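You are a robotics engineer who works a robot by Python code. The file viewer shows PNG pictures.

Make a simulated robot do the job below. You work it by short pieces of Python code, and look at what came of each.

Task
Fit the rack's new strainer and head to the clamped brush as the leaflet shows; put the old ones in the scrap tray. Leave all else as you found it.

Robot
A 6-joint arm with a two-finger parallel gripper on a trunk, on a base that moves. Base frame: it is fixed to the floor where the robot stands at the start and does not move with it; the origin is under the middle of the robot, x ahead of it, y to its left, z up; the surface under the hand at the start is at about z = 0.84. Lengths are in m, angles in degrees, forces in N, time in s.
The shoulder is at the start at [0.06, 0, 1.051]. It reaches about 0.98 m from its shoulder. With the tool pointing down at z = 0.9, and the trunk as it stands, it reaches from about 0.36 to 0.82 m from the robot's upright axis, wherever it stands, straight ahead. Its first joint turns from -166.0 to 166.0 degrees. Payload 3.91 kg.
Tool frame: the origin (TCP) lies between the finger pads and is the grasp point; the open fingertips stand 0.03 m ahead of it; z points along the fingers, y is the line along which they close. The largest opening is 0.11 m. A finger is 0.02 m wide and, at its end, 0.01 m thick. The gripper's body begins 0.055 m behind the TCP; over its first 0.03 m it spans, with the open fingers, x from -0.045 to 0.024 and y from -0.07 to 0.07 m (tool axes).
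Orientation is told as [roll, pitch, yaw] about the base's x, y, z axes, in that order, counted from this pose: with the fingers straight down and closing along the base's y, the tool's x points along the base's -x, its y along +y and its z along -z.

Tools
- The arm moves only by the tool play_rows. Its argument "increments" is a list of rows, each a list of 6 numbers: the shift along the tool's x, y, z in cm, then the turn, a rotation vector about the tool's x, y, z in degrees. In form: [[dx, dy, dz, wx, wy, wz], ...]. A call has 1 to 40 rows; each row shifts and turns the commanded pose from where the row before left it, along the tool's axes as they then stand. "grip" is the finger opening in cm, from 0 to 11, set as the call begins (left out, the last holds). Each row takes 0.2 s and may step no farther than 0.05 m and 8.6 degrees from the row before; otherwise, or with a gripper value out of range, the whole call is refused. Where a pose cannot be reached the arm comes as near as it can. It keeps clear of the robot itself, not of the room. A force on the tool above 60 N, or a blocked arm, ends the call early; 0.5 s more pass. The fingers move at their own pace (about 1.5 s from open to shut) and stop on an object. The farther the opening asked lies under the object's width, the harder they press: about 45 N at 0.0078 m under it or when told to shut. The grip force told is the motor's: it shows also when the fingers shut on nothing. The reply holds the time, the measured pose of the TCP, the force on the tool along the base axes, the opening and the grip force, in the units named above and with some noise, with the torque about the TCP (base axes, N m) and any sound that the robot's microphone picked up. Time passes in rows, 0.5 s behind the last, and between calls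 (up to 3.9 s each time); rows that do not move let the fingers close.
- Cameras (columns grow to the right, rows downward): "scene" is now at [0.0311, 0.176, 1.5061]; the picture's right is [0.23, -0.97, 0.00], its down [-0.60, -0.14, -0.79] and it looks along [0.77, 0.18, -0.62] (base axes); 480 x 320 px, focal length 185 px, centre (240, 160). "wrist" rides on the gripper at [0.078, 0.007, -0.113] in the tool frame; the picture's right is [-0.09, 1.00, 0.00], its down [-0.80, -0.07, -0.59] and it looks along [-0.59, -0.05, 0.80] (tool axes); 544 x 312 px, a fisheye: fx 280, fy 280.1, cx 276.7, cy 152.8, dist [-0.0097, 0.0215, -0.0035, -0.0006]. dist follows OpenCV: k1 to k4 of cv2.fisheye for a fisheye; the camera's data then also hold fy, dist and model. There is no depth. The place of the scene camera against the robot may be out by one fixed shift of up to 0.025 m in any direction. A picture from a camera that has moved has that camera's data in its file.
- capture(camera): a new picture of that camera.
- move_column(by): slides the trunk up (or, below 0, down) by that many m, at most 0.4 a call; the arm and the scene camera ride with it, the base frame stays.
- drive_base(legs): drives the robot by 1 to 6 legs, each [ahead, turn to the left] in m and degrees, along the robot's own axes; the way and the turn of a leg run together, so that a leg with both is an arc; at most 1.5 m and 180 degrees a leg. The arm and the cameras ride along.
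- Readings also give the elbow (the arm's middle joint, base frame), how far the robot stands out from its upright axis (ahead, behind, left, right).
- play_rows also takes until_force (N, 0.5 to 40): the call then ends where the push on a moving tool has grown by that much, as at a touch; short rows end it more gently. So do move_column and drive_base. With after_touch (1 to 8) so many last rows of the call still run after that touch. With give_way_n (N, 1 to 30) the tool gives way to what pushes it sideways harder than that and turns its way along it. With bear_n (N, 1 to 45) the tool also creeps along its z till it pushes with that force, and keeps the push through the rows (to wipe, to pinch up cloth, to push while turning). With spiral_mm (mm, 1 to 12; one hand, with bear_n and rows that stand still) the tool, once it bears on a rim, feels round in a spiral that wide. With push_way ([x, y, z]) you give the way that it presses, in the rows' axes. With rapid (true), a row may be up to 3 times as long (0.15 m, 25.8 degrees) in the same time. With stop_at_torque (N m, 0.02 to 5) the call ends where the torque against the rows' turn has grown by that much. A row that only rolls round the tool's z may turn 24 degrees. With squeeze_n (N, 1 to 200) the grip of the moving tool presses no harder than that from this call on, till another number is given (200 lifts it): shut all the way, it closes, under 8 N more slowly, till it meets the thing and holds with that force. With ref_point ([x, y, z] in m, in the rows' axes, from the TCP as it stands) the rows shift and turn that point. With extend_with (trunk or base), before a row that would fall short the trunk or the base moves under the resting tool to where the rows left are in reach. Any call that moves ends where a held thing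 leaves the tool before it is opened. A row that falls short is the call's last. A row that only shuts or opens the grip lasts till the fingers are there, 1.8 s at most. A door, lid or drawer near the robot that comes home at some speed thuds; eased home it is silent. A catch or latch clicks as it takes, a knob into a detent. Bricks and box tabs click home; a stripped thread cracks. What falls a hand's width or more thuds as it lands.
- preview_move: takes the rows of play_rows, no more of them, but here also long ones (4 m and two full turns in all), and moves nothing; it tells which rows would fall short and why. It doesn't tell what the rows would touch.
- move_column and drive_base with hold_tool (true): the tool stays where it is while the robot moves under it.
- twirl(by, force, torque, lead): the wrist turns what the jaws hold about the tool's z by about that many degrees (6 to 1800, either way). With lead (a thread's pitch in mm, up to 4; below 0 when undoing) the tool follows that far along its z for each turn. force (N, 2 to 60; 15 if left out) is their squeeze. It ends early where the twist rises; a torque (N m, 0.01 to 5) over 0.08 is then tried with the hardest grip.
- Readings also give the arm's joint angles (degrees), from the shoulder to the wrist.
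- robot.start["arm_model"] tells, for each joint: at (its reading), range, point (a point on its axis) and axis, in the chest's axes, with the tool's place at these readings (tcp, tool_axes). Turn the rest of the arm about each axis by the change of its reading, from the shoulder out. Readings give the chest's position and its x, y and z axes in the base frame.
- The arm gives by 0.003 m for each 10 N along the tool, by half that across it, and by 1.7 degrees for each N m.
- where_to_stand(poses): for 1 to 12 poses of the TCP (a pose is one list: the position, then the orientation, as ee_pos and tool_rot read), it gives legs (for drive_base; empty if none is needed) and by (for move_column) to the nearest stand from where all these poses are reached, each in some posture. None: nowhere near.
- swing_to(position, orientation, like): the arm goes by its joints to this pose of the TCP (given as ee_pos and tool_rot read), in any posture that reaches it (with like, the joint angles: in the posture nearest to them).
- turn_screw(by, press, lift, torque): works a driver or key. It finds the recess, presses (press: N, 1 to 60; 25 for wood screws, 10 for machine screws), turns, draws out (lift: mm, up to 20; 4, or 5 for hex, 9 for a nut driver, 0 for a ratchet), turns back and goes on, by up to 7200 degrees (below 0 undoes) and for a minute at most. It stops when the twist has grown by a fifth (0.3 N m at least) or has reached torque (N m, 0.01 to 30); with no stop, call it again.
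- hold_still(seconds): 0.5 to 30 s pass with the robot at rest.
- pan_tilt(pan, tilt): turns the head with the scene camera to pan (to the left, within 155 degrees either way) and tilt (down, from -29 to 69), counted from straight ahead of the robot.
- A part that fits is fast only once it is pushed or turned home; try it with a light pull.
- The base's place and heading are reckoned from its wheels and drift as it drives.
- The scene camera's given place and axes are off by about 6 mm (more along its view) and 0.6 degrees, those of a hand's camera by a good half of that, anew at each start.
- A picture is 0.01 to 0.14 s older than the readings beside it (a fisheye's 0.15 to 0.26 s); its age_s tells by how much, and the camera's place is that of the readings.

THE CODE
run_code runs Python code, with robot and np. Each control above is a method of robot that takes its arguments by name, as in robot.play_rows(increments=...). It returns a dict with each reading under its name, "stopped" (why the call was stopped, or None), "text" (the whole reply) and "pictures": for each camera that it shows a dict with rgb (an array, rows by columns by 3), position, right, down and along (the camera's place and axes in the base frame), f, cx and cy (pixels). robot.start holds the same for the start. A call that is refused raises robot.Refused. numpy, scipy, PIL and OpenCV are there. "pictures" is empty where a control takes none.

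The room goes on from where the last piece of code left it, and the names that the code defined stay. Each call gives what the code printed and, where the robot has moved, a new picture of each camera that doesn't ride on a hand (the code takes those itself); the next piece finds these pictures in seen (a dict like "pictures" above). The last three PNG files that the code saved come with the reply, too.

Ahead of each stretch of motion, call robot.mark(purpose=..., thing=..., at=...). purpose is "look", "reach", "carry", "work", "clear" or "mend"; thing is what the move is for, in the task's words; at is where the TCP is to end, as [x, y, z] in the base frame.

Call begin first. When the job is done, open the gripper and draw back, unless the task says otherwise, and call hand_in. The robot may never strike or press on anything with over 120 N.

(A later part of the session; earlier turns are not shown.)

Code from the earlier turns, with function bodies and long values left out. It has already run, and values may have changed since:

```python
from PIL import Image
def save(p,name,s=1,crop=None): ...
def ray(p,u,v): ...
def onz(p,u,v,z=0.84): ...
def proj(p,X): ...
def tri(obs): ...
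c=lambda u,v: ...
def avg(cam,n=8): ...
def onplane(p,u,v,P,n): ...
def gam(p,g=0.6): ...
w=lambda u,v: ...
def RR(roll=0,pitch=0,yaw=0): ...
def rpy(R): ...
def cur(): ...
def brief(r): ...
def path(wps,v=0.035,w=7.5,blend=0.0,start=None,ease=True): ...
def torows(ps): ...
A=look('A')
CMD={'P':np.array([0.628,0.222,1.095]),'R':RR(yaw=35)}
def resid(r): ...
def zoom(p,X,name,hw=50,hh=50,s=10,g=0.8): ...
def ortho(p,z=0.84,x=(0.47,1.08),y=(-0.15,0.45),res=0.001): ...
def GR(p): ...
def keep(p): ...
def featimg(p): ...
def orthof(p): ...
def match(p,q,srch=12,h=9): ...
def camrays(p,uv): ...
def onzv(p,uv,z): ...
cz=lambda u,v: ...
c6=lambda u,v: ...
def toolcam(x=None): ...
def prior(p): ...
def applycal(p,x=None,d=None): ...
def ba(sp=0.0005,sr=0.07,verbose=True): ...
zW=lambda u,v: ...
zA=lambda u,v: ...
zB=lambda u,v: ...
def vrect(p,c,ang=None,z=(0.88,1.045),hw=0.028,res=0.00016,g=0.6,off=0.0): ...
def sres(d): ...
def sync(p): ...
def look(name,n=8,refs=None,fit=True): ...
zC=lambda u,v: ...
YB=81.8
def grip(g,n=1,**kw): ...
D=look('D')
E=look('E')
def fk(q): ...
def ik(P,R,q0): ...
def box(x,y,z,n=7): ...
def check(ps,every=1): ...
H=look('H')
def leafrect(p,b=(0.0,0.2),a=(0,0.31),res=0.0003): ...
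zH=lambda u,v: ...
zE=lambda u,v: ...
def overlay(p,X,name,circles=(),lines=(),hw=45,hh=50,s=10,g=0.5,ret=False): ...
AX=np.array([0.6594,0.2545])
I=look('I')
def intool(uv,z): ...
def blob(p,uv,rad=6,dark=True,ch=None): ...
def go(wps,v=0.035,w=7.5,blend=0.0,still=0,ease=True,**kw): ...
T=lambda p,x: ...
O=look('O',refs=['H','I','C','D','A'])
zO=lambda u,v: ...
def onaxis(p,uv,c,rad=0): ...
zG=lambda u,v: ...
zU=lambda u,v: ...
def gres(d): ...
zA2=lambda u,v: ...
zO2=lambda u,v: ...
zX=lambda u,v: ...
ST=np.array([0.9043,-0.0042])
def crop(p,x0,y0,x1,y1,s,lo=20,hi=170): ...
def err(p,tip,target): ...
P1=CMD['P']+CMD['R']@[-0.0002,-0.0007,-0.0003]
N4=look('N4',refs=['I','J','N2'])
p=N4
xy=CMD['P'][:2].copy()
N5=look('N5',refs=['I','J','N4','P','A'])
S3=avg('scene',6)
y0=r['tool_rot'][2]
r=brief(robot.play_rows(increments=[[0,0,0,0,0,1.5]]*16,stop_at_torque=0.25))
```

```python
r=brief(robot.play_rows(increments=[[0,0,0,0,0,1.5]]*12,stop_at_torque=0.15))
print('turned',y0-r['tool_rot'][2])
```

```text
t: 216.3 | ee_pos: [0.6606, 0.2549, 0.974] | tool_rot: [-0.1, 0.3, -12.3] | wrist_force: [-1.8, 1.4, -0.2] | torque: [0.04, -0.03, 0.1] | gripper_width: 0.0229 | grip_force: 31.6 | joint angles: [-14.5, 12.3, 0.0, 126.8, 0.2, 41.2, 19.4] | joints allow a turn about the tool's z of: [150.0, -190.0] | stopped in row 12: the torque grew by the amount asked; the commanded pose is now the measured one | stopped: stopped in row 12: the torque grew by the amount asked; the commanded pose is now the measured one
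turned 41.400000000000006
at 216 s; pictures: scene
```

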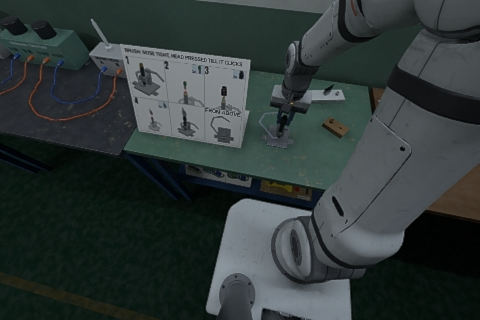

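```python
CMD['P'],CMD['R']=cur()
robot.mark(purpose='clear',thing="the brush's nose",at=[*AX,1.04])
r=grip(3.6,n=2)
N6=look('N6',refs=['I','J','N4','H'])
Image.fromarray(np.hstack([overlay(p,[*AX,0.96],'',[([*AX,0.9764],.009),([*AX,0.9764],.0047),([*AX,0.9438],.012)],hw=32,s=8,g=0.5,ret=True) for p in (I,N5,N6)])).save('w1.png')
for p in (H,I,N5,N6): print(onz(p,*blob(p,proj(p,[*AX,.9764])[0],12 if p is not H else 9.5),.9764))
HD=np.array([0.8992,0.0405]); a=np.radians(96.3); eh=np.array([np.cos(a),np.sin(a),0]); nh=np.array([eh[1],-eh[0],0])
def headlines(c,z0,e):
    """z0: collar foot; e: unit toward the short side"""
    c=np.r_[c[:2],z0]; Z=np.array([0,0,1.]); n=np.cross(e,Z); L=[]
    for s in (-.0045,.0045):
        q=[c+s*n+e*.014+Z*.005,c+s*n+e*.014+Z*.014,c+s*n-e*.014+Z*.030,c+s*n-e*.014+Z*.005]; L+=[(q[i],q[(i+1)%4]) for i in range(4)]
    q=[c+e*.013+Z*.014,c+e*.013+Z*.036,c-e*.0135+Z*.059,c-e*.013+Z*.03]; L+=[(q[i],q[i+1]) for i in range(3)]
    return L
Image.fromarray(np.hstack([overlay(p,[*HD,0.885],'',[([*HD,0.86],.007),([*ST,0.874],.0077)],headlines(HD,0.86,eh),hw=27,hh=32,s=10,g=0.9,ret=True) for p in (A,O,N5)])).save('w2.png')
Image.fromarray(leafrect(N5,(0.0,0.44),(0,0.17),0.0003)).save('o.png')
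```

```text
t: 217.1 | ee_pos: [0.6608, 0.2549, 0.9738] | tool_rot: [-0.1, 0.3, -12.3] | wrist_force: [-0.8, -0.9, 0.4] | mean force: [-0.13, -0.1, 0.45] | torque: [0.05, 0.02, 0.0] | gripper_width: 0.0359 | grip_force: 0.1 | joint angles: [-14.5, 12.3, 0.0, 126.8, 0.2, 41.1, 19.4] | joints allow a turn about the tool's z of: [150.0, -190.0] | stopped: None
   meas-cmd mm [ 0.2  0.  -0.2] deg [0. 0. 0.]
{'I': 19, 'H': 18, 'J': 23, 'N4': 20}
t mm [-3.54 -1.14  4.23] +- [0.21 0.13 0.79] rot [0.498 0.087 0.161] +- [0.024 0.031 0.054] zt 0.8393 0.0008 fing [0.0093 0.0007 0.0297] rms mm 0.273
N6 [0.6603 0.2549 0.974 ] | tcp [ 0.5 -0.  -0.2] [-0.07  0.13  0.11] cam [-2.2 -0.  -0.5] [-0.03 -0.04 -0.08] cmd [ 0.3 -0.  -0. ] [-0.07  0.13  0.11]
 origin 247 76 scale 8
 origin 247 77 scale 8
 origin 246 76 scale 8
[0.6596 0.255  0.9764]
[0.6592 0.2551 0.9764]
[0.659  0.2549 0.9764]
[0.6592 0.2553 0.9764]
 origin 70 113 scale 10
 origin 0 31 scale 10
 origin 27 156 scale 10
at 217 s; pictures: scene, w1.png, w2.png, o.png
```

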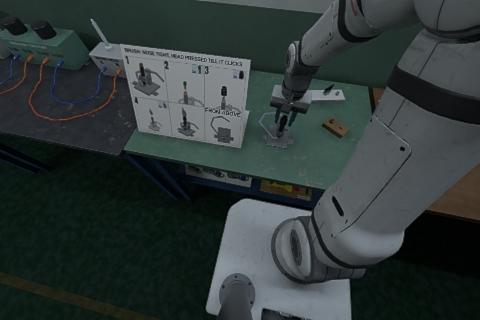

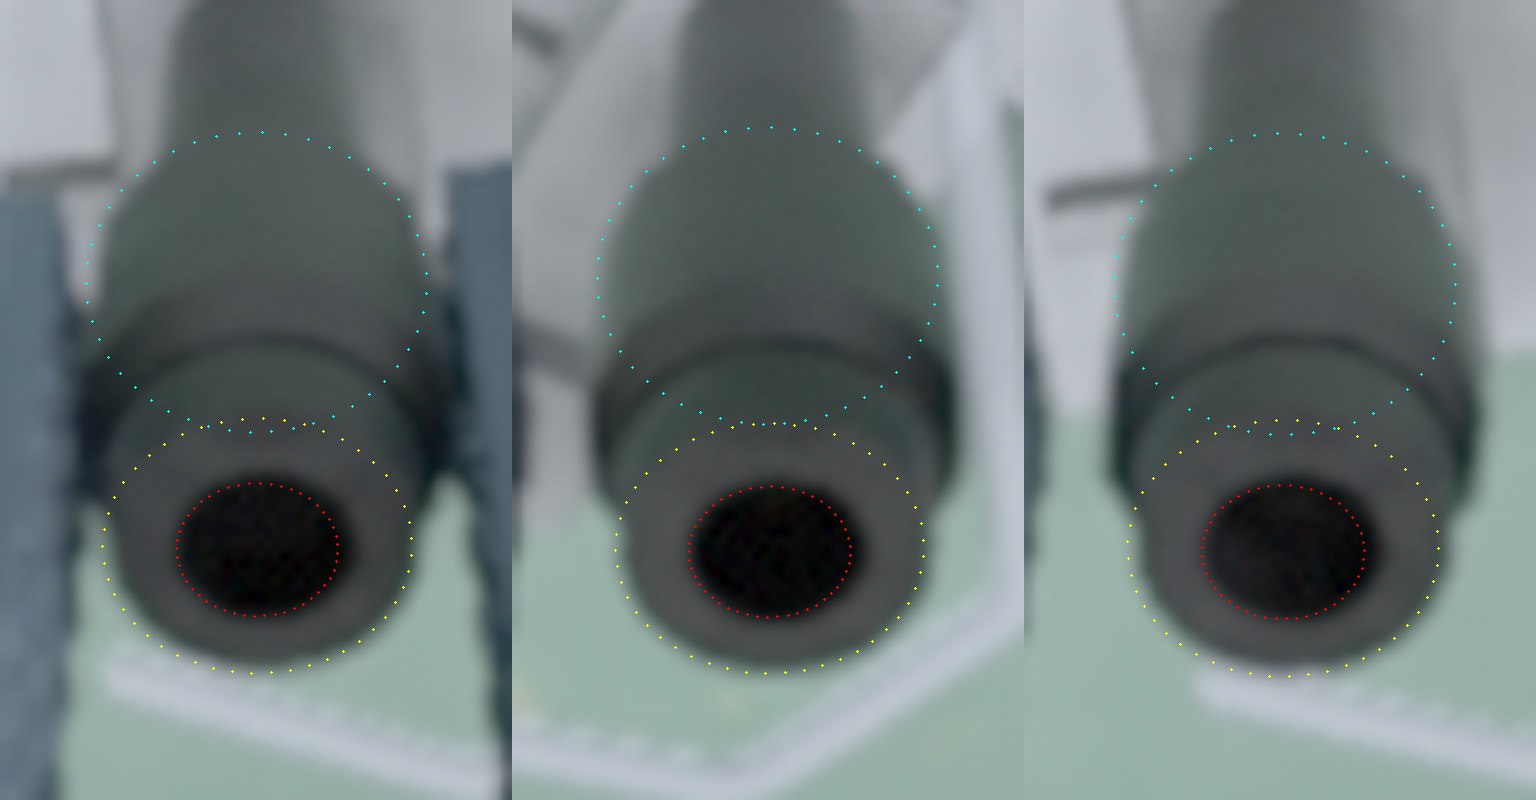

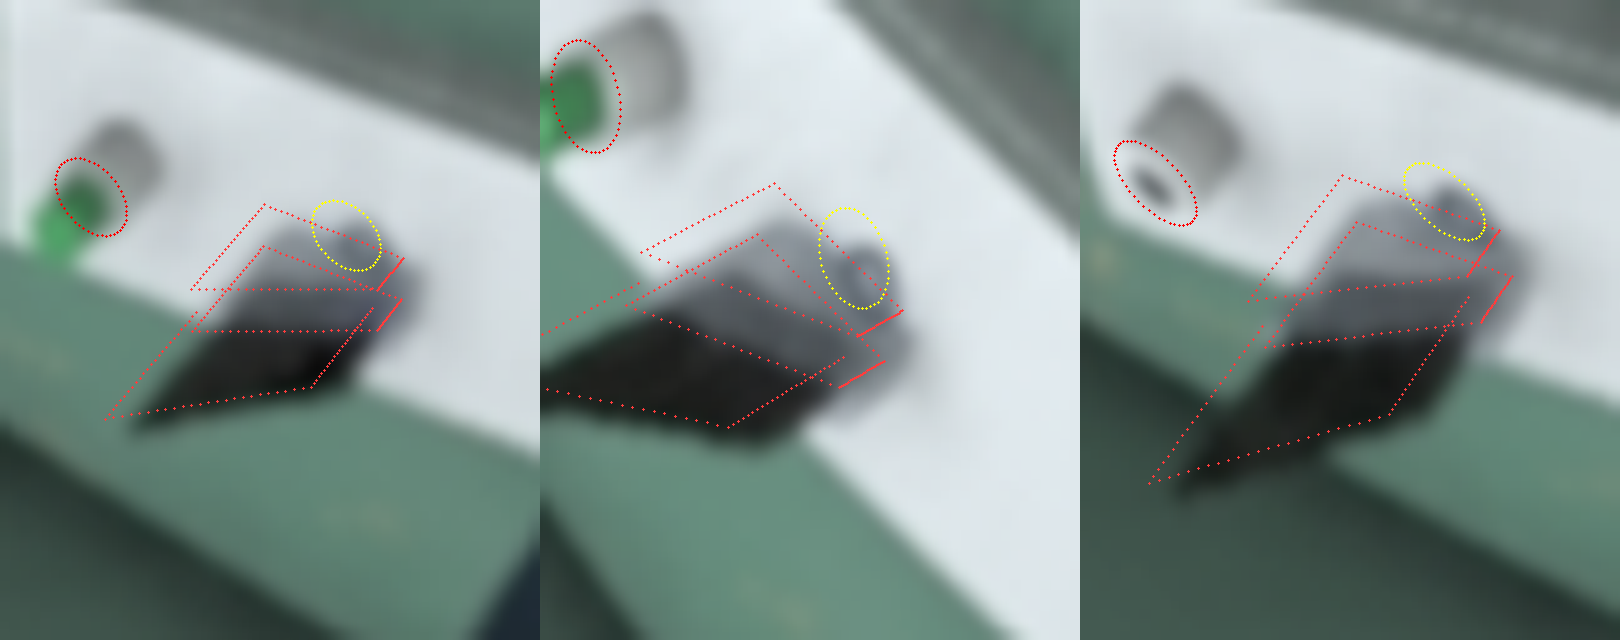

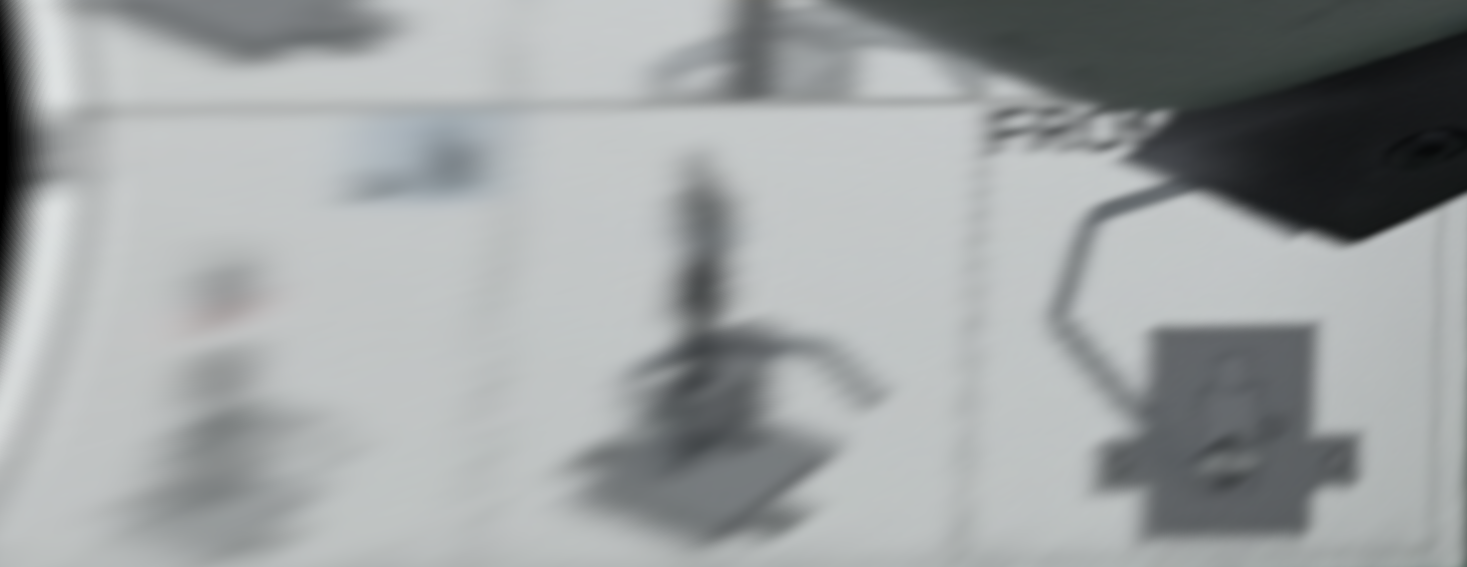

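```python
HD=np.array([0.899,0.0455]); YH=-83.7
robot.mark(purpose='reach',thing='the new head',at=[*HD,0.897])
wps=[(np.r_[CMD['P'][:2],1.035],RR(yaw=-14)),([0.70,0.22,1.045],RR(yaw=-26)),([0.888,0.055,0.99],RR(yaw=YH)),([*HD,0.956],None)]
ps=path(wps,blend=0.5,start=(CMD['P'],CMD['R'])); check(ps+[(np.r_[HD,0.897],RR(yaw=YH))],2)
r=go(wps,blend=0.5,still=2)
H1=look('H1',refs=['X1','X2','L','A','W2']); save(H1,'w0.png',2.5)
overlay(H1,[*HD,0.885],'w1.png',[([*HD,0.86],.007),([*ST,0.874],.0077)],headlines(HD,0.86,eh),hw=40,hh=55,s=9,g=0.7)
```

```text
0 [0.661 0.255 0.974] [-15.  12.   0. 127.   0.  41.  19.] err 0.0 arm-leaf 0.105 hand-leaf 0.065 wall 0.322 zmin 0.944
2 [0.661 0.254 1.012] [-14.   8.   0. 125.   0.  47.  20.] err 0.0 arm-leaf 0.114 hand-leaf 0.068 wall 0.320 zmin 0.981
4 [0.693 0.226 1.042] [-10.  10.   0. 117.   0.  53.  27.] err 0.0 arm-leaf 0.133 hand-leaf 0.090 wall 0.273 zmin 1.012
6 [0.742 0.183 1.033] [ -5.  16.   0. 110.   0.  54.  36.] err 0.0 arm-leaf 0.160 hand-leaf 0.122 wall 0.208 zmin 1.003
8 [0.79  0.141 1.019] [ -0.  24.   0. 101.   0.  56.  46.] err 0.0 arm-leaf 0.200 hand-leaf 0.132 wall 0.148 zmin 0.989
10 [0.839 0.098 1.004] [ 3. 32.  0. 90.  0. 58. 58.] err 0.0 arm-leaf 0.248 hand-leaf 0.185 wall 0.095 zmin 0.974
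12 [0.885 0.058 0.986] [ 6. 40.  0. 78.  0. 62. 70.] err 0.0 arm-leaf 0.207 hand-leaf 0.187 wall 0.050 zmin 0.956
14 [0.899 0.045 0.956] [ 7. 44.  0. 75.  0. 61. 69.] err 0.0 arm-leaf 0.196 hand-leaf 0.173 wall 0.035 zmin 0.926
15 [0.899 0.046 0.897] [ 7. 49.  0. 77.  0. 54. 69.] err 0.0 arm-leaf 0.196 hand-leaf 0.172 wall 0.035 zmin 0.867
t: 220.5 | ee_pos: [0.8978, 0.0457, 0.9568] | tool_rot: [0.0, 0.3, -83.7] | wrist_force: [-0.8, -0.1, -0.2] | mean force: [0.26, -0.06, -0.44] | torque: [-0.03, -0.02, -0.03] | gripper_width: 0.0359 | grip_force: 0.0 | joint angles: [7.0, 44.5, 0.0, 74.8, 0.3, 60.8, 69.1] | joints allow a turn about the tool's z of: [100.0, -240.0] | stopped: None
   meas-cmd mm [-1.2  0.2  0.8] deg [0.3  0.03 0.  ]
{'W2': 9, 'X2': 0, 'L': 4, 'A': 1, 'X1': 1}
t mm [-3.37 -1.1   3.98] +- [0.2  0.13 0.78] rot [0.482 0.082 0.207] +- [0.023 0.029 0.052] zt 0.8396 0.0008 fing [0.0093 0.0008 0.0297] rms mm 0.274
H1 [0.8985 0.0458 0.9574] | tcp [-0.7 -0.1 -0.6] [-0.07 -0.01 -0.01] cam [-1.3 -0.9 -0.1] [-0.13  0.1  -0.02] cmd [ 0.5 -0.3 -1.4] [-0.37 -0.05 -0.01]
w1.png origin 240 30 scale 9
at 220 s; pictures: scene, w0.png, w1.png
```

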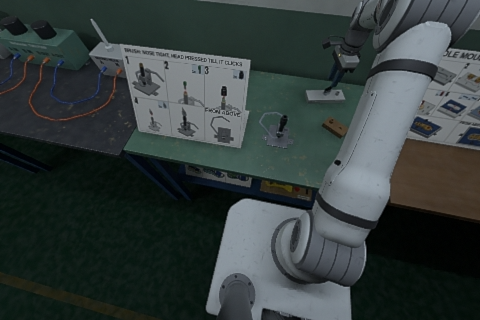

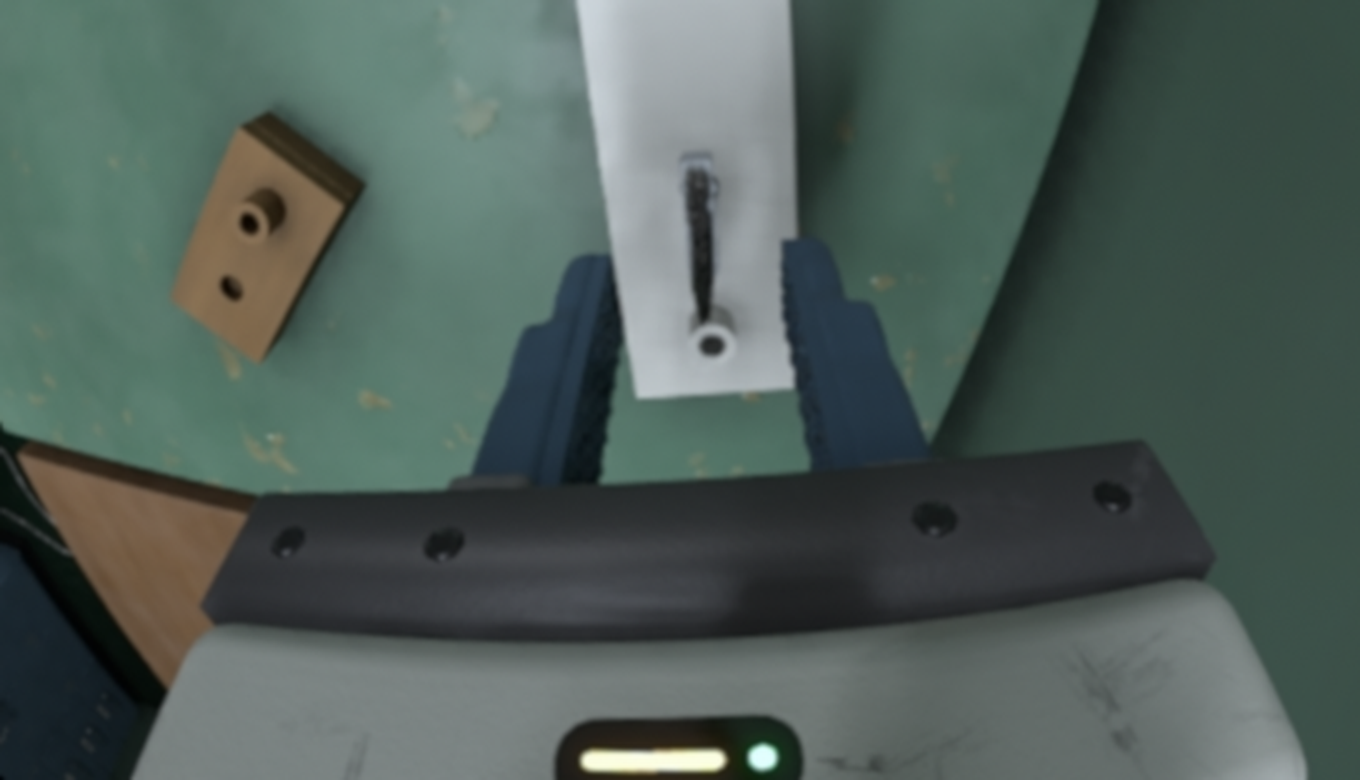

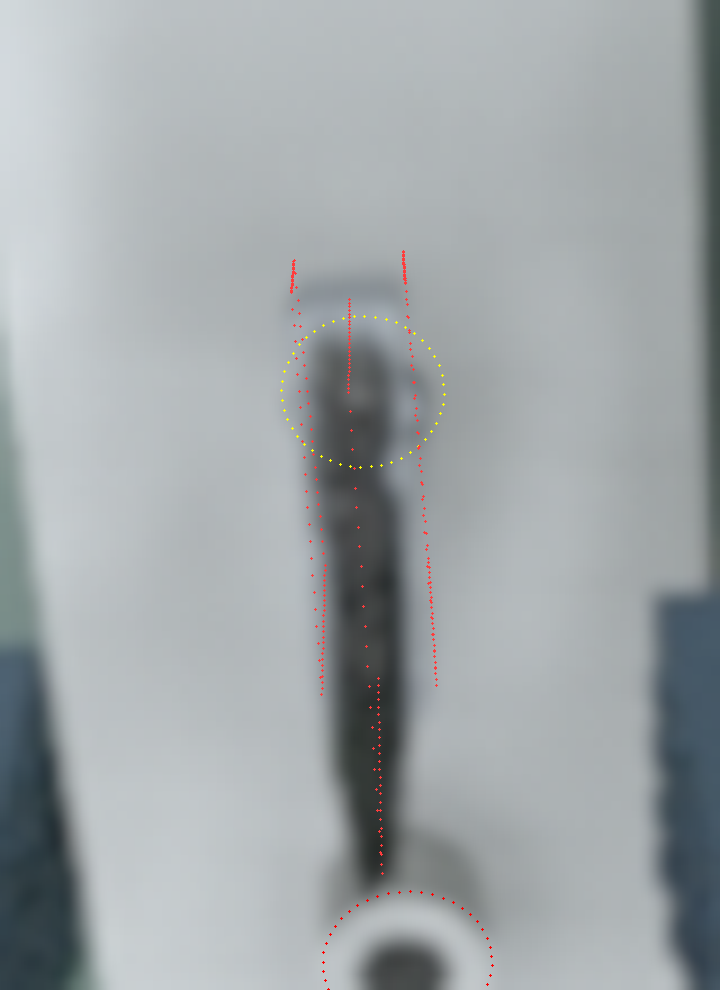

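```python
sync(H1); HD=np.array([0.8989,0.0441])
r=go([([*HD,0.935],RR(yaw=-84.2)),([*HD,0.8968],None)],v=0.016,blend=0.3,grip=2.2,still=2)
H2=look('H2',refs=['H1','L','W2']); print(H2['tR'].T@(np.r_[HD,0.86]-H2['tP']))
e2h=-H2['tR'][:,0]*-1
im1=overlay(H2,T(H2,[0,0,0.015]),'',[([*HD,0.86],.007)],headlines(HD,0.86,np.r_[H2['tR'][:2,0],0]),hw=35,hh=62,s=8,g=0.7,ret=True)
im2=overlay(D,T(D,[0,0,0.015]),'',[([*AX,0.9764],.007)],headlines([0.6594,0.2548],0.9764,np.r_[D['tR'][:2,0],0]),hw=35,hh=62,s=8,g=0.7,ret=True)
Image.fromarray(np.hstack([im1,im2])).save('w1.png'); print(D['tR'].T@(np.r_[0.6594,0.2548,0.9764]-D['tP']))
```

```text
t: 222.2 | ee_pos: [0.8993, 0.044, 0.8966] | tool_rot: [-0.1, -0.2, -84.1] | wrist_force: [0.6, 0.1, 0.0] | mean force: [0.02, 0.37, -0.05] | torque: [-0.01, 0.0, -0.03] | gripper_width: 0.0216 | grip_force: 0.0 | joint angles: [6.9, 48.8, 0.0, 76.7, -0.2, 54.5, 69.9] | joints allow a turn about the tool's z of: [100.0, -240.0] | stopped: None
   meas-cmd mm [ 0.4 -0.1 -0.2] deg [-0.21  0.08  0.1 ]
{'W2': 5, 'L': 0, 'H1': 9}
t mm [-3.39 -1.1   3.94] +- [0.19 0.12 0.77] rot [0.479 0.092 0.213] +- [0.023 0.029 0.05 ] zt 0.8397 0.0008 fing [0.0093 0.0008 0.0297] rms mm 0.275
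H2 [0.8989 0.045  0.8963] | tcp [ 0.4 -1.   0.3] [-0.04  0.01  0.04] cam [-0.7  0.1 -0.6] [-0.05  0.04 -0.05] cmd [-0.  -0.9  0.5] [ 0.17 -0.07 -0.06]
[-0.0008 -0.0001  0.0363]
 origin 244 65 scale 8
 origin 244 65 scale 8
[ 0.0001 -0.0002  0.0373]
at 222 s; pictures: scene, w1.png
```

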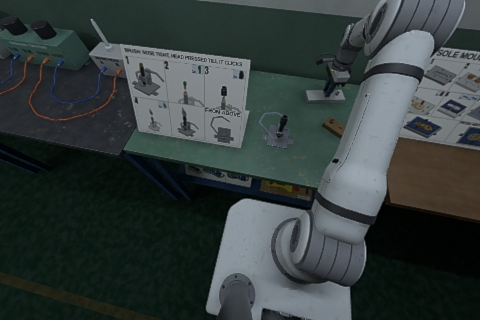

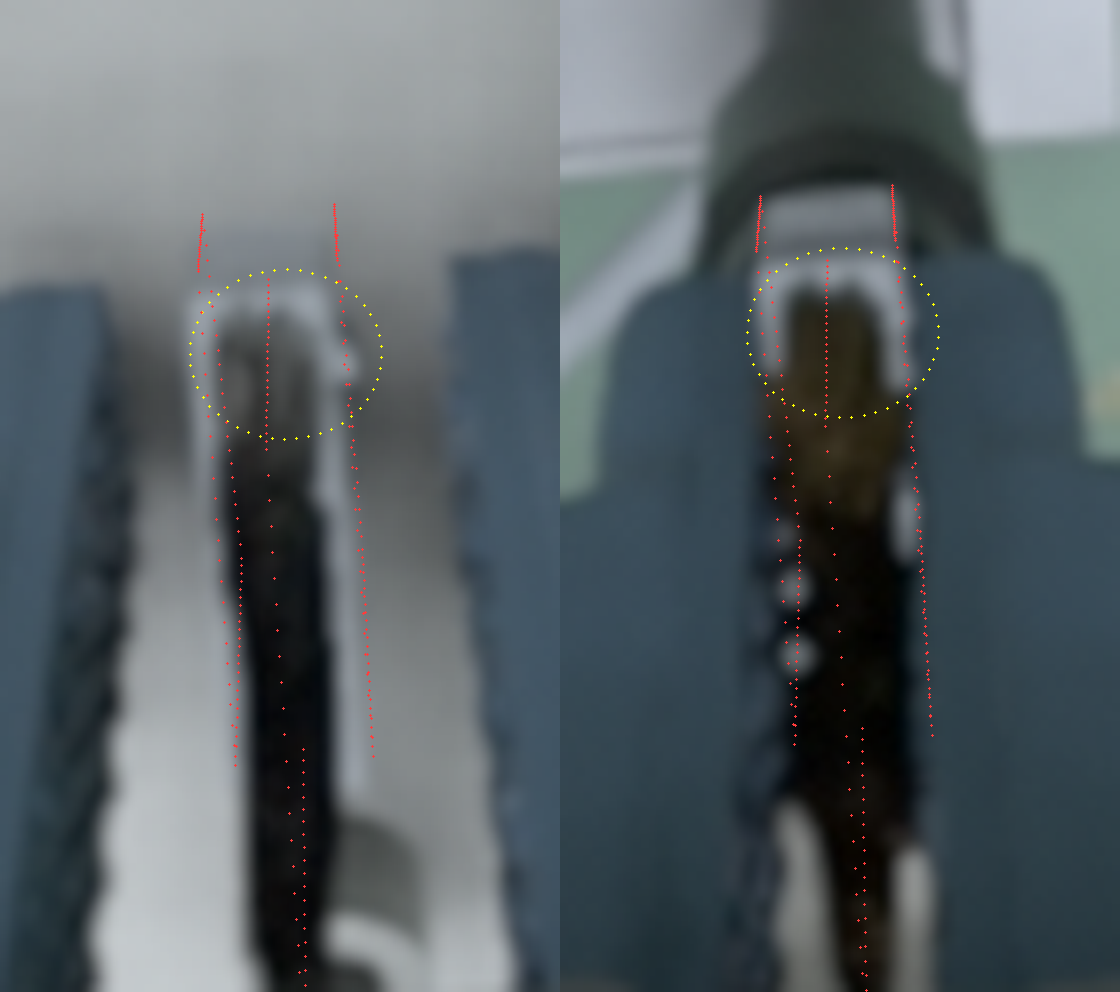

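```python
r=go([(CMD['P']+CMD['R']@[-0.0019,-0.0006,0],None)],still=5,grip=0,squeeze_n=200)
H3=look('H3',refs=['H1','H2','W2'])
robot.mark(purpose='carry',thing='the new head',at=[*AX,1.013])
xy=CMD['P'][:2].copy()
if 0.007<r['gripper_width']<0.0095:
    r=go([([*xy,0.922],None)],v=0.005,until_force=10,ease=False)
H4=look('H4',fit=False)
Image.fromarray(np.hstack([crop(p,258,80,302,195,9,10,200) for p in (D,E,H3,H4)])).save('w1.png')
S3=avg('scene',6); save(gam(S3,0.7),'s1.png',14,(295,50,375,120))
```

```text
t: 223.4 | ee_pos: [0.8994, 0.0417, 0.8947] | tool_rot: [-0.1, -0.2, -84.1] | wrist_force: [-0.3, 0.0, 0.2] | mean force: [0.26, -0.27, -0.16] | torque: [-0.01, 0.02, 0.0] | gripper_width: 0.0077 | grip_force: 44.7 | joint angles: [7.1, 49.0, 0.0, 76.5, -0.2, 54.6, 69.8] | joints allow a turn about the tool's z of: [100.0, -240.0] | stopped: None
   meas-cmd mm [ 0.9 -0.4 -2.1] deg [-0.21  0.08  0.1 ]
{'W2': 4, 'H2': 11, 'H1': 8}
t mm [-3.47 -1.12  4.02] +- [0.19 0.12 0.77] rot [0.477 0.104 0.199] +- [0.022 0.028 0.049] zt 0.8396 0.0008 fing [0.0093 0.0008 0.0297] rms mm 0.275
H3 [0.899  0.0423 0.8958] | tcp [ 0.4 -0.6 -1.1] [-0.01  0.04  0.03] cam [-0.7  1.   1. ] [-0.12  0.03 -0.12] cmd [-0.5 -0.2  1. ] [ 0.2  -0.04 -0.07]
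t: 225.0 | ee_pos: [0.898, 0.0419, 0.9206] | tool_rot: [-0.1, -0.2, -84.1] | wrist_force: [0.0, -0.6, 0.8] | torque: [0.02, -0.01, 0.03] | gripper_width: 0.0077 | grip_force: 44.8 | joint angles: [7.2, 47.0, 0.0, 76.1, -0.2, 56.9, 69.6] | joints allow a turn about the tool's z of: [100.0, -240.0] | stopped: None
   meas-cmd mm [-0.5 -0.2 -1.4] deg [-0.21  0.08  0.1 ]
at 225 s; pictures: scene, w1.png, s1.png
```

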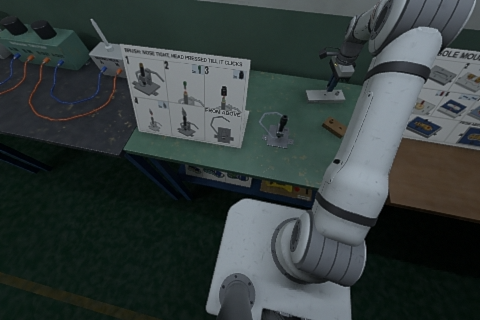

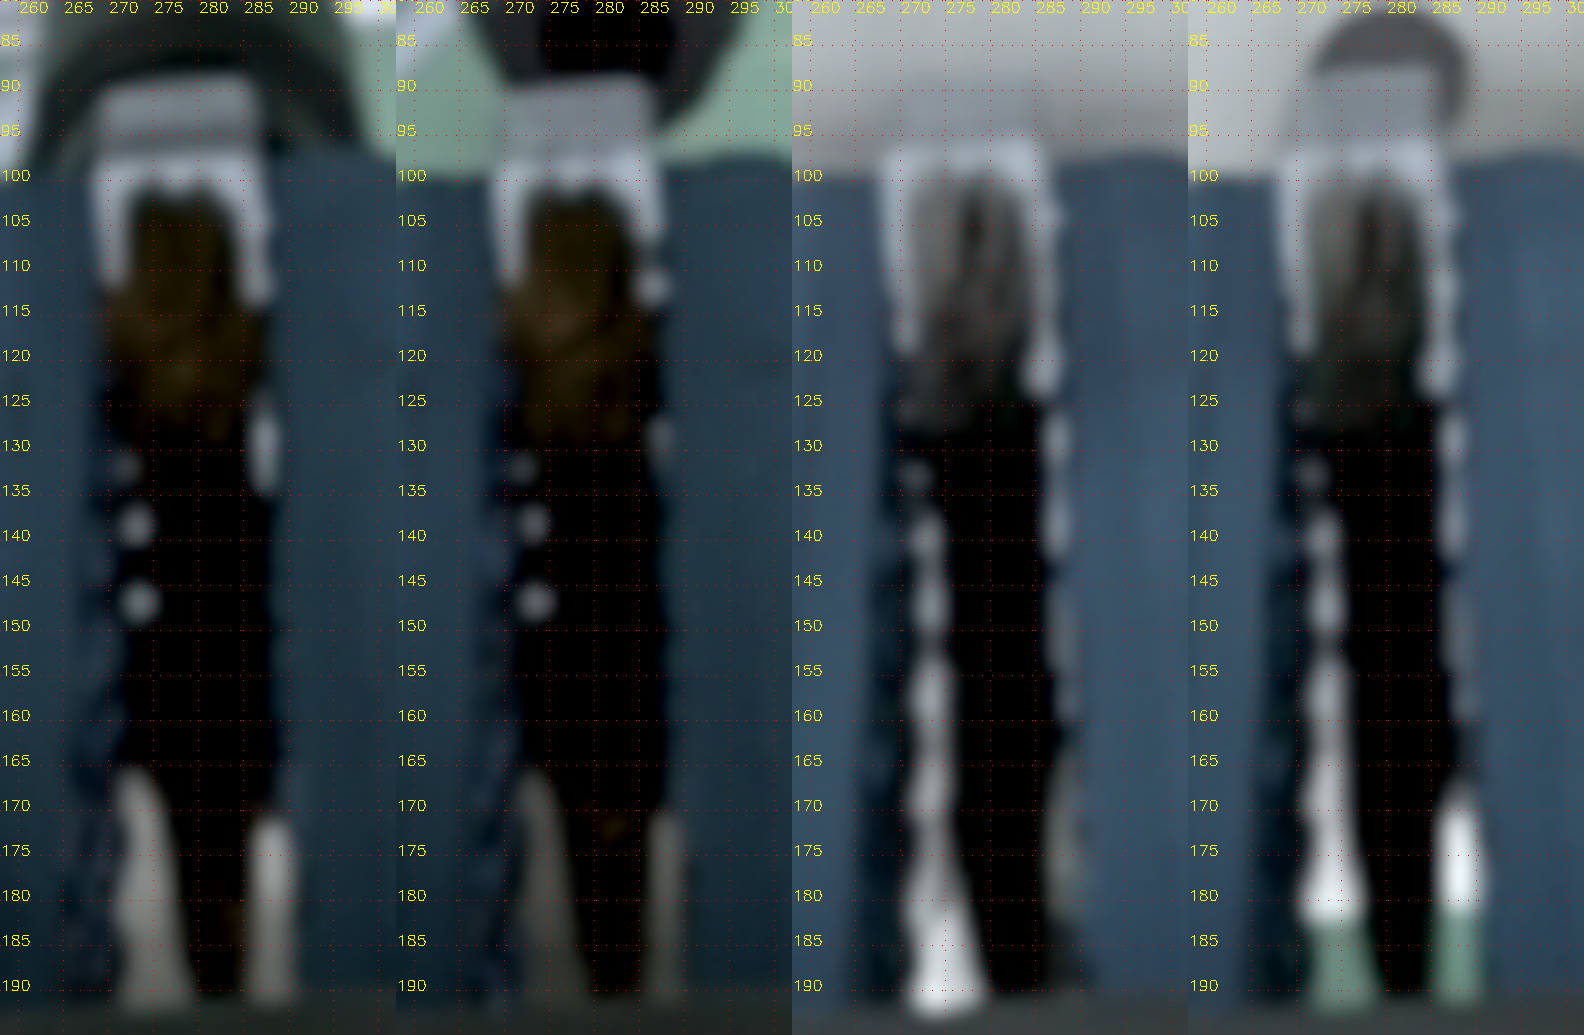

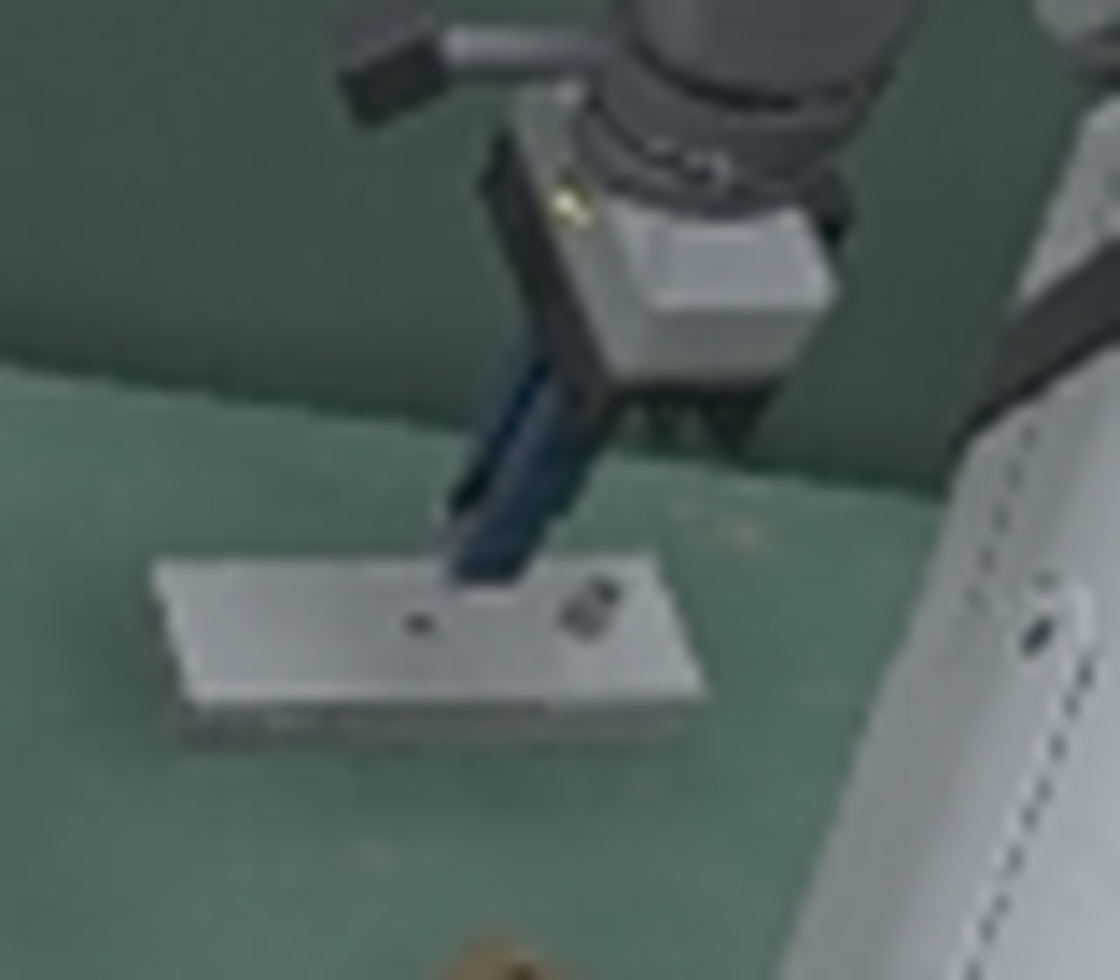

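```python
HOLE=np.array([0.6594,0.2548,0.9764]); STEM=np.array([0.0009,-0.0001,0.045])
tg=HOLE[:2]-(RR(yaw=YB)@STEM)[:2]
wps=[([0.893,0.046,0.965],RR(yaw=-76)),([0.80,0.13,1.045],RR(yaw=-8)),([*(tg+[0.004,-0.004]),1.062],RR(yaw=YB-3)),([*tg,1.036],RR(yaw=YB))]
ps=path(wps,w=8.4,blend=0.6,start=(CMD['P'],CMD['R'])); check(ps,3)
r=go(wps,w=8.4,blend=0.6,still=2)
H5=look('H5',refs=['C','D','E','Y1','Y2']); print(err(H5,STEM,HOLE)*1e3, rpy(H5['tR']))
Image.fromarray(np.hstack([overlay(p,T(p,[0,0,0.05]),'',[(HOLE,.0047),(HOLE,.009),(T(p,STEM),.0045)],hw=35,hh=45,s=10,g=0.5,ret=True) for p in (H5,E)])).save('w1.png')
```

```text
0 [0.898 0.042 0.922] [ 7. 47. -0. 76.  0. 57. 70.] err 0.0 arm-leaf 0.193 hand-leaf 0.169 wall 0.035 zmin 0.892
3 [0.884 0.054 0.972] [ 6. 41.  0. 79.  0. 60. 55.] err 0.0 arm-leaf 0.203 hand-leaf 0.167 wall 0.045 zmin 0.942
6 [0.851 0.084 1.001] [ 4. 34.  0. 87.  0. 59. 33.] err 0.0 arm-leaf 0.233 hand-leaf 0.185 wall 0.084 zmin 0.971
9 [0.818 0.114 1.03 ] [ 2. 27.  0. 93.  0. 59. 11.] err 0.0 arm-leaf 0.233 hand-leaf 0.197 wall 0.139 zmin 1.000
12 [0.782 0.146 1.047] [ -1.  21.   0. 100.   0.  59. -10.] err 0.0 arm-leaf 0.201 hand-leaf 0.162 wall 0.181 zmin 1.017
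15 [0.744 0.18  1.052] [ -4.  15.   0. 108.   0.  57. -31.] err 0.0 arm-leaf 0.169 hand-leaf 0.113 wall 0.203 zmin 1.022
18 [0.706 0.214 1.057] [ -8.  10.   0. 114.  -0.  56. -51.] err 0.0 arm-leaf 0.145 hand-leaf 0.112 wall 0.241 zmin 1.027
21 [0.668 0.247 1.057] [-13.   5.   0. 120.  -0.  55. -70.] err 0.0 arm-leaf 0.132 hand-leaf 0.102 wall 0.294 zmin 1.027
23 [0.659 0.256 1.036] [-15.   6.   0. 123.  -0.  51. -75.] err 0.0 arm-leaf 0.122 hand-leaf 0.084 wall 0.309 zmin 1.006
t: 230.7 | ee_pos: [0.6584, 0.2559, 1.0329] | tool_rot: [-0.2, 0.3, 81.8] | wrist_force: [-0.7, 0.0, 0.6] | mean force: [-0.21, 0.14, -0.19] | torque: [-0.01, 0.0, -0.01] | gripper_width: 0.0077 | grip_force: 45.1 | joint angles: [-14.9, 6.3, 0.0, 123.3, -0.5, 50.2, -74.0] | joints allow a turn about the tool's z of: [240.0, -90.0] | stopped: None
   meas-cmd mm [-1.   0.2 -3.1] deg [-0.33 -0.16  0.  ]
{'Y2': 34, 'C': 50, 'E': 49, 'Y1': 35, 'D': 53}
t mm [-3.46 -1.12  3.99] +- [0.19 0.12 0.77] rot [0.475 0.106 0.203] +- [0.022 0.028 0.049] zt 0.8396 0.0008 fing [0.0093 0.0008 0.0297] rms mm 0.266
H5 [0.6583 0.2556 1.0338] | tcp [ 0.1  0.3 -0.9] [0.03 0.02 0.08] cam [ 0.   0.5 -0.3] [ 0.04 -0.09  0.06] cmd [1.1 0.1 2.2] [0.36 0.17 0.08]
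[0.9549 0.4264] [-0.2226  0.328  81.7193]
 origin 244 53 scale 10
 origin 244 53 scale 10
at 231 s; pictures: scene, w1.png
```

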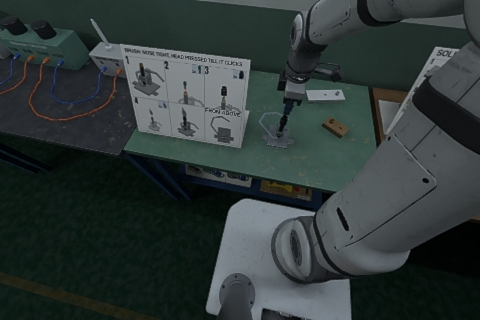

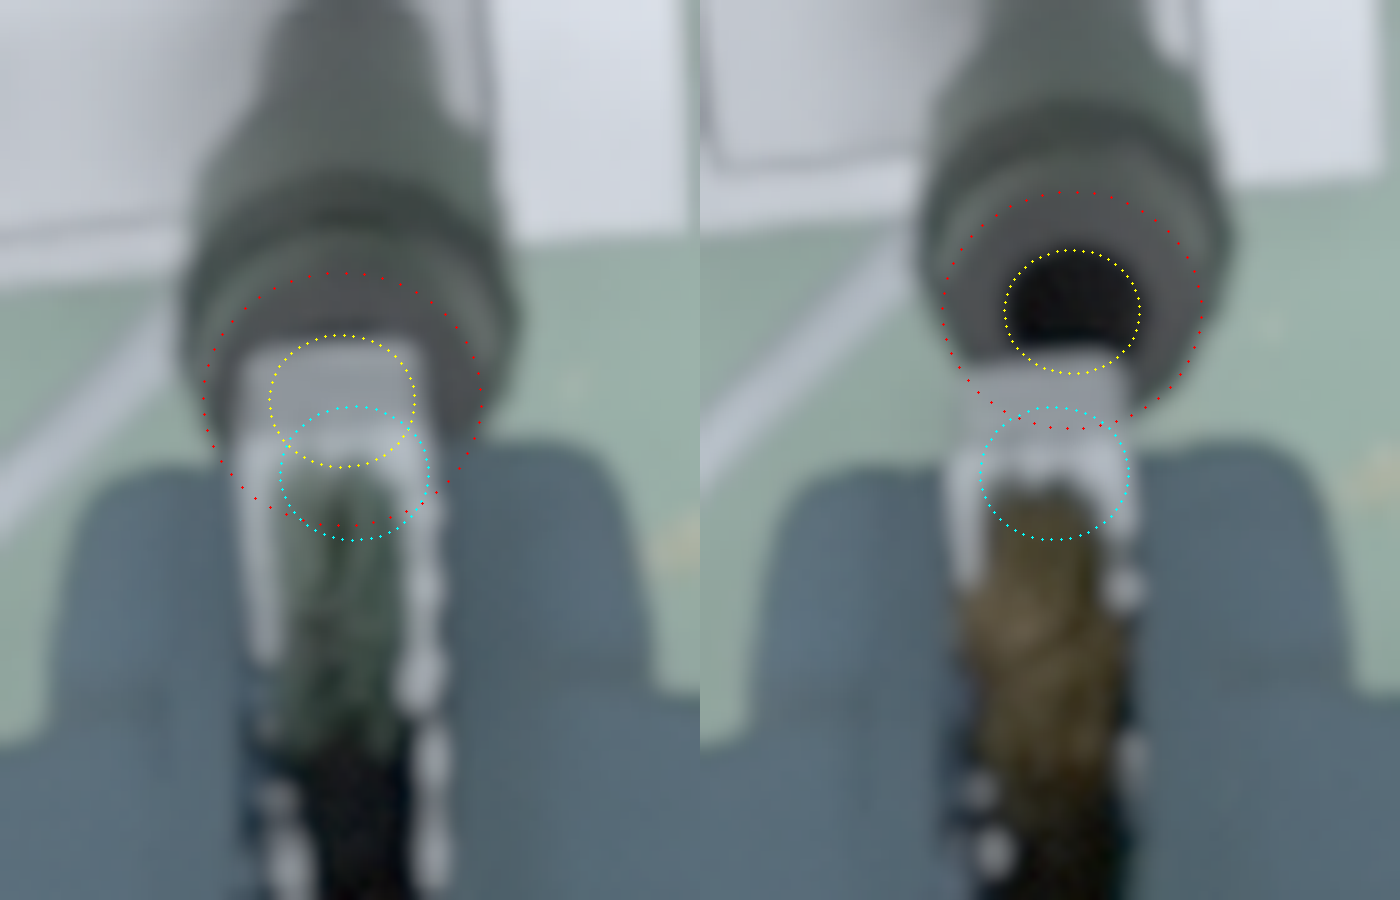

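```python
HOLE=np.array([0.6591,0.2548,0.9764]); e=err(H5,STEM,HOLE)
P1=CMD['P']+np.r_[e,-0.003]
r=go([(P1,None),(np.r_[P1[:2],1.008],None)],v=0.0015,until_force=5,ease=False)
H6=look('H6',refs=['C','D','H5']); print(err(H6,STEM,HOLE)*1e3, rpy(H6['tR']),D['tP'])
Image.fromarray(np.hstack([overlay(p,T(p,[0,0,0.05]),'',[(HOLE,.0047),(HOLE,.009),(T(p,STEM),.0045)],hw=35,hh=45,s=10,g=0.5,ret=True) for p in (H6,D)])).save('w1.png')
```

```text
t: 233.8 | ee_pos: [0.66, 0.255, 1.0183] | tool_rot: [-0.2, 0.3, 81.8] | wrist_force: [0.3, -0.8, 0.5] | torque: [0.0, 0.01, -0.01] | gripper_width: 0.0077 | grip_force: 44.9 | joint angles: [-14.9, 7.8, 0.0, 124.2, -0.5, 48.0, -74.0] | joints allow a turn about the tool's z of: [240.0, -90.0] | stopped in row 13: the force on the tool changed by as much as was asked; the commanded pose now lies on the row's line, as far along as the tool got | stopped: stopped in row 13: the force on the tool changed by as much as was asked; the commanded pose now lies on the row's line, as far along as the tool got
   meas-cmd mm [-0.1 -1.1  0. ] deg [-0.33 -0.16  0.  ]
{'D': 52, 'C': 50, 'H5': 53}
t mm [-3.45 -1.12  3.96] +- [0.18 0.12 0.77] rot [0.474 0.108 0.204] +- [0.022 0.028 0.049] zt 0.8397 0.0008 fing [0.0093 0.0008 0.0297] rms mm 0.261
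H6 [0.66   0.2555 1.0183] | tcp [ 0.  -0.5 -0. ] [0.03 0.03 0.08] cam [-0.2  0.7  0.8] [ 0.12 -0.01  0.07] cmd [ 0.1  0.6 -0. ] [0.35 0.19 0.08]
[-0.9678  0.4624] [-0.237   0.3201 81.7227] [0.6593 0.2548 1.0137]
 origin 244 53 scale 10
 origin 244 53 scale 10
at 234 s; pictures: scene, w1.png
```

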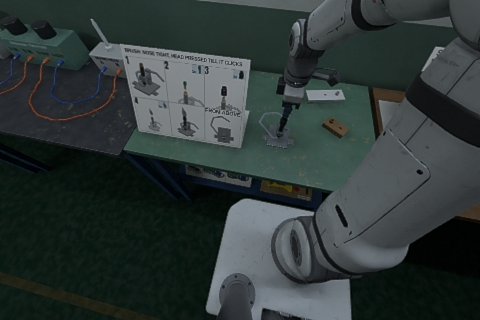

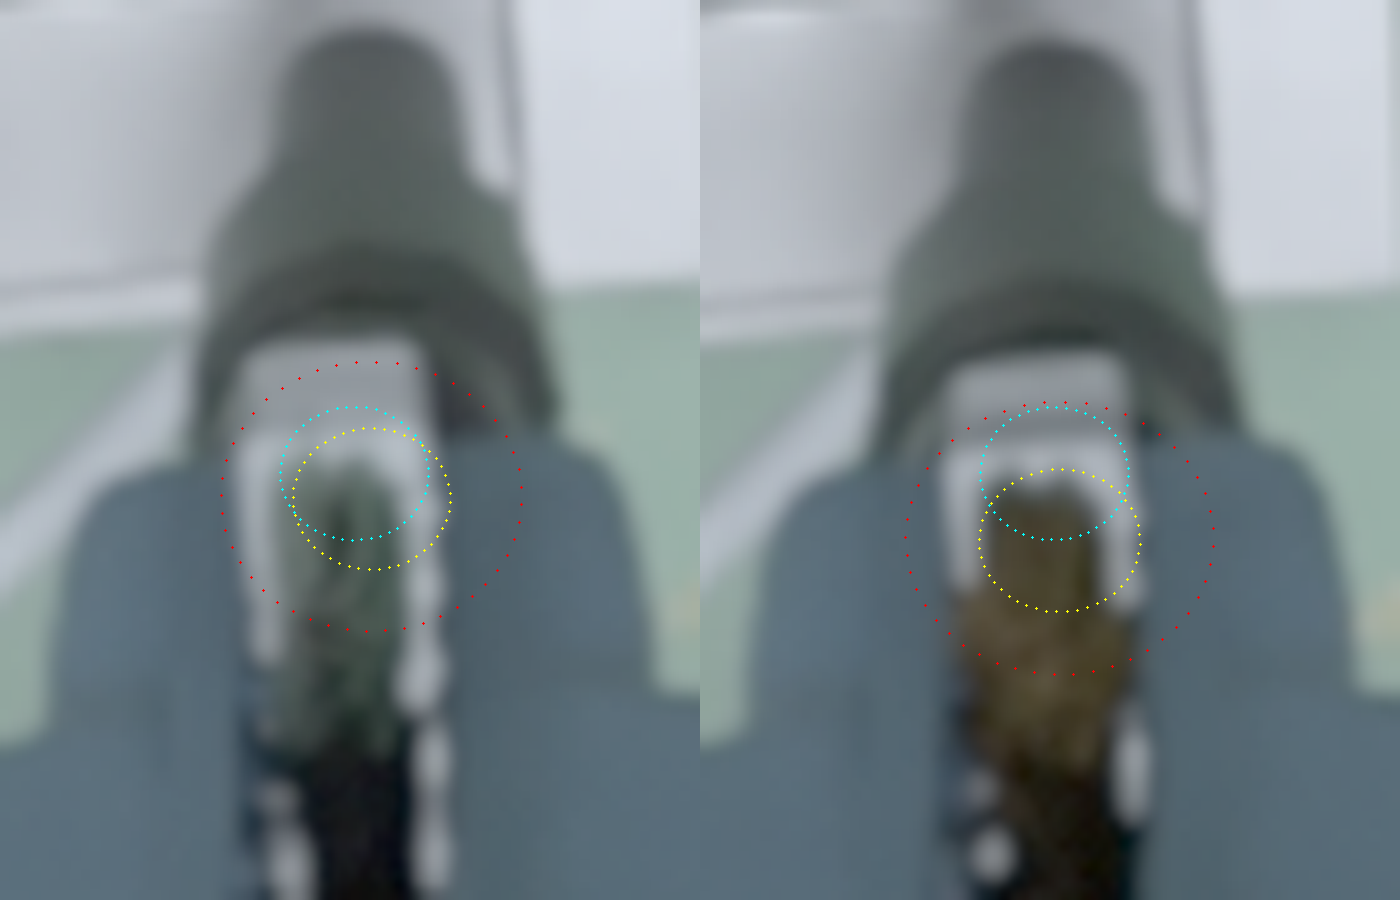

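```python
robot.mark(purpose='work',thing='the new head',at=[*AX,1.012])
P1=CMD['P']+[-0.0009,0.0002,0.0006]
r=go([(P1,None)],still=2)
r=go([(np.r_[P1[:2],1.006],None)],v=0.001,until_force=6,ease=False)
H7=look('H7',refs=['C','D','H5']); print(err(H7,STEM,HOLE)*1e3, rpy(H7['tR']),D['tP'])
Image.fromarray(np.hstack([overlay(p,T(p,[0,0,0.05]),'',[(HOLE,.0047),(HOLE,.009),(T(p,STEM),.0045)],hw=35,hh=45,s=10,g=0.5,ret=True) for p in (H7,D)])).save('w1.png')
```

```text
t: 234.5 | ee_pos: [0.6591, 0.2547, 1.0186] | tool_rot: [-0.2, 0.3, 81.8] | wrist_force: [-0.4, 1.2, 0.1] | mean force: [0.2, -0.2, -0.22] | torque: [-0.02, 0.01, 0.03] | gripper_width: 0.0077 | grip_force: 45.5 | joint angles: [-14.9, 7.5, 0.0, 124.3, -0.5, 48.1, -74.0] | joints allow a turn about the tool's z of: [240.0, -90.0] | stopped: None
   meas-cmd mm [-0.1 -1.6 -0.3] deg [-0.33 -0.16  0.  ]
t: 235.8 | ee_pos: [0.6585, 0.2554, 1.0175] | tool_rot: [-0.2, 0.3, 81.8] | wrist_force: [-0.1, 0.2, 0.8] | torque: [0.0, -0.02, 0.01] | gripper_width: 0.0077 | grip_force: 45.1 | joint angles: [-14.9, 7.6, 0.0, 124.3, -0.5, 47.9, -74.0] | joints allow a turn about the tool's z of: [240.0, -90.0] | stopped in row 4: the force on the tool changed by as much as was asked; the commanded pose now lies on the row's line, as far along as the tool got | stopped: stopped in row 4: the force on the tool changed by as much as was asked; the commanded pose now lies on the row's line, as far along as the tool got
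   meas-cmd mm [-0.7 -0.9  0. ] deg [-0.33 -0.16  0.  ]
{'D': 53, 'C': 50, 'H5': 53}
t mm [-3.46 -1.12  3.96] +- [0.18 0.12 0.77] rot [0.472 0.113 0.205] +- [0.022 0.027 0.049] zt 0.8397 0.0008 fing [0.0093 0.0008 0.0297] rms mm 0.257
H7 [0.659  0.2557 1.0182] | tcp [-0.5 -0.3 -0.7] [0.04 0.04 0.09] cam [0.4 0.  0.1] [ 0.18 -0.07  0.04] cmd [ 0.2  0.7 -0.7] [0.36 0.2  0.09]
[-0.039   0.3373] [-0.249   0.3301 81.7129] [0.6593 0.2548 1.0137]
 origin 244 53 scale 10
 origin 244 53 scale 10
at 236 s; pictures: scene, w1.png
```

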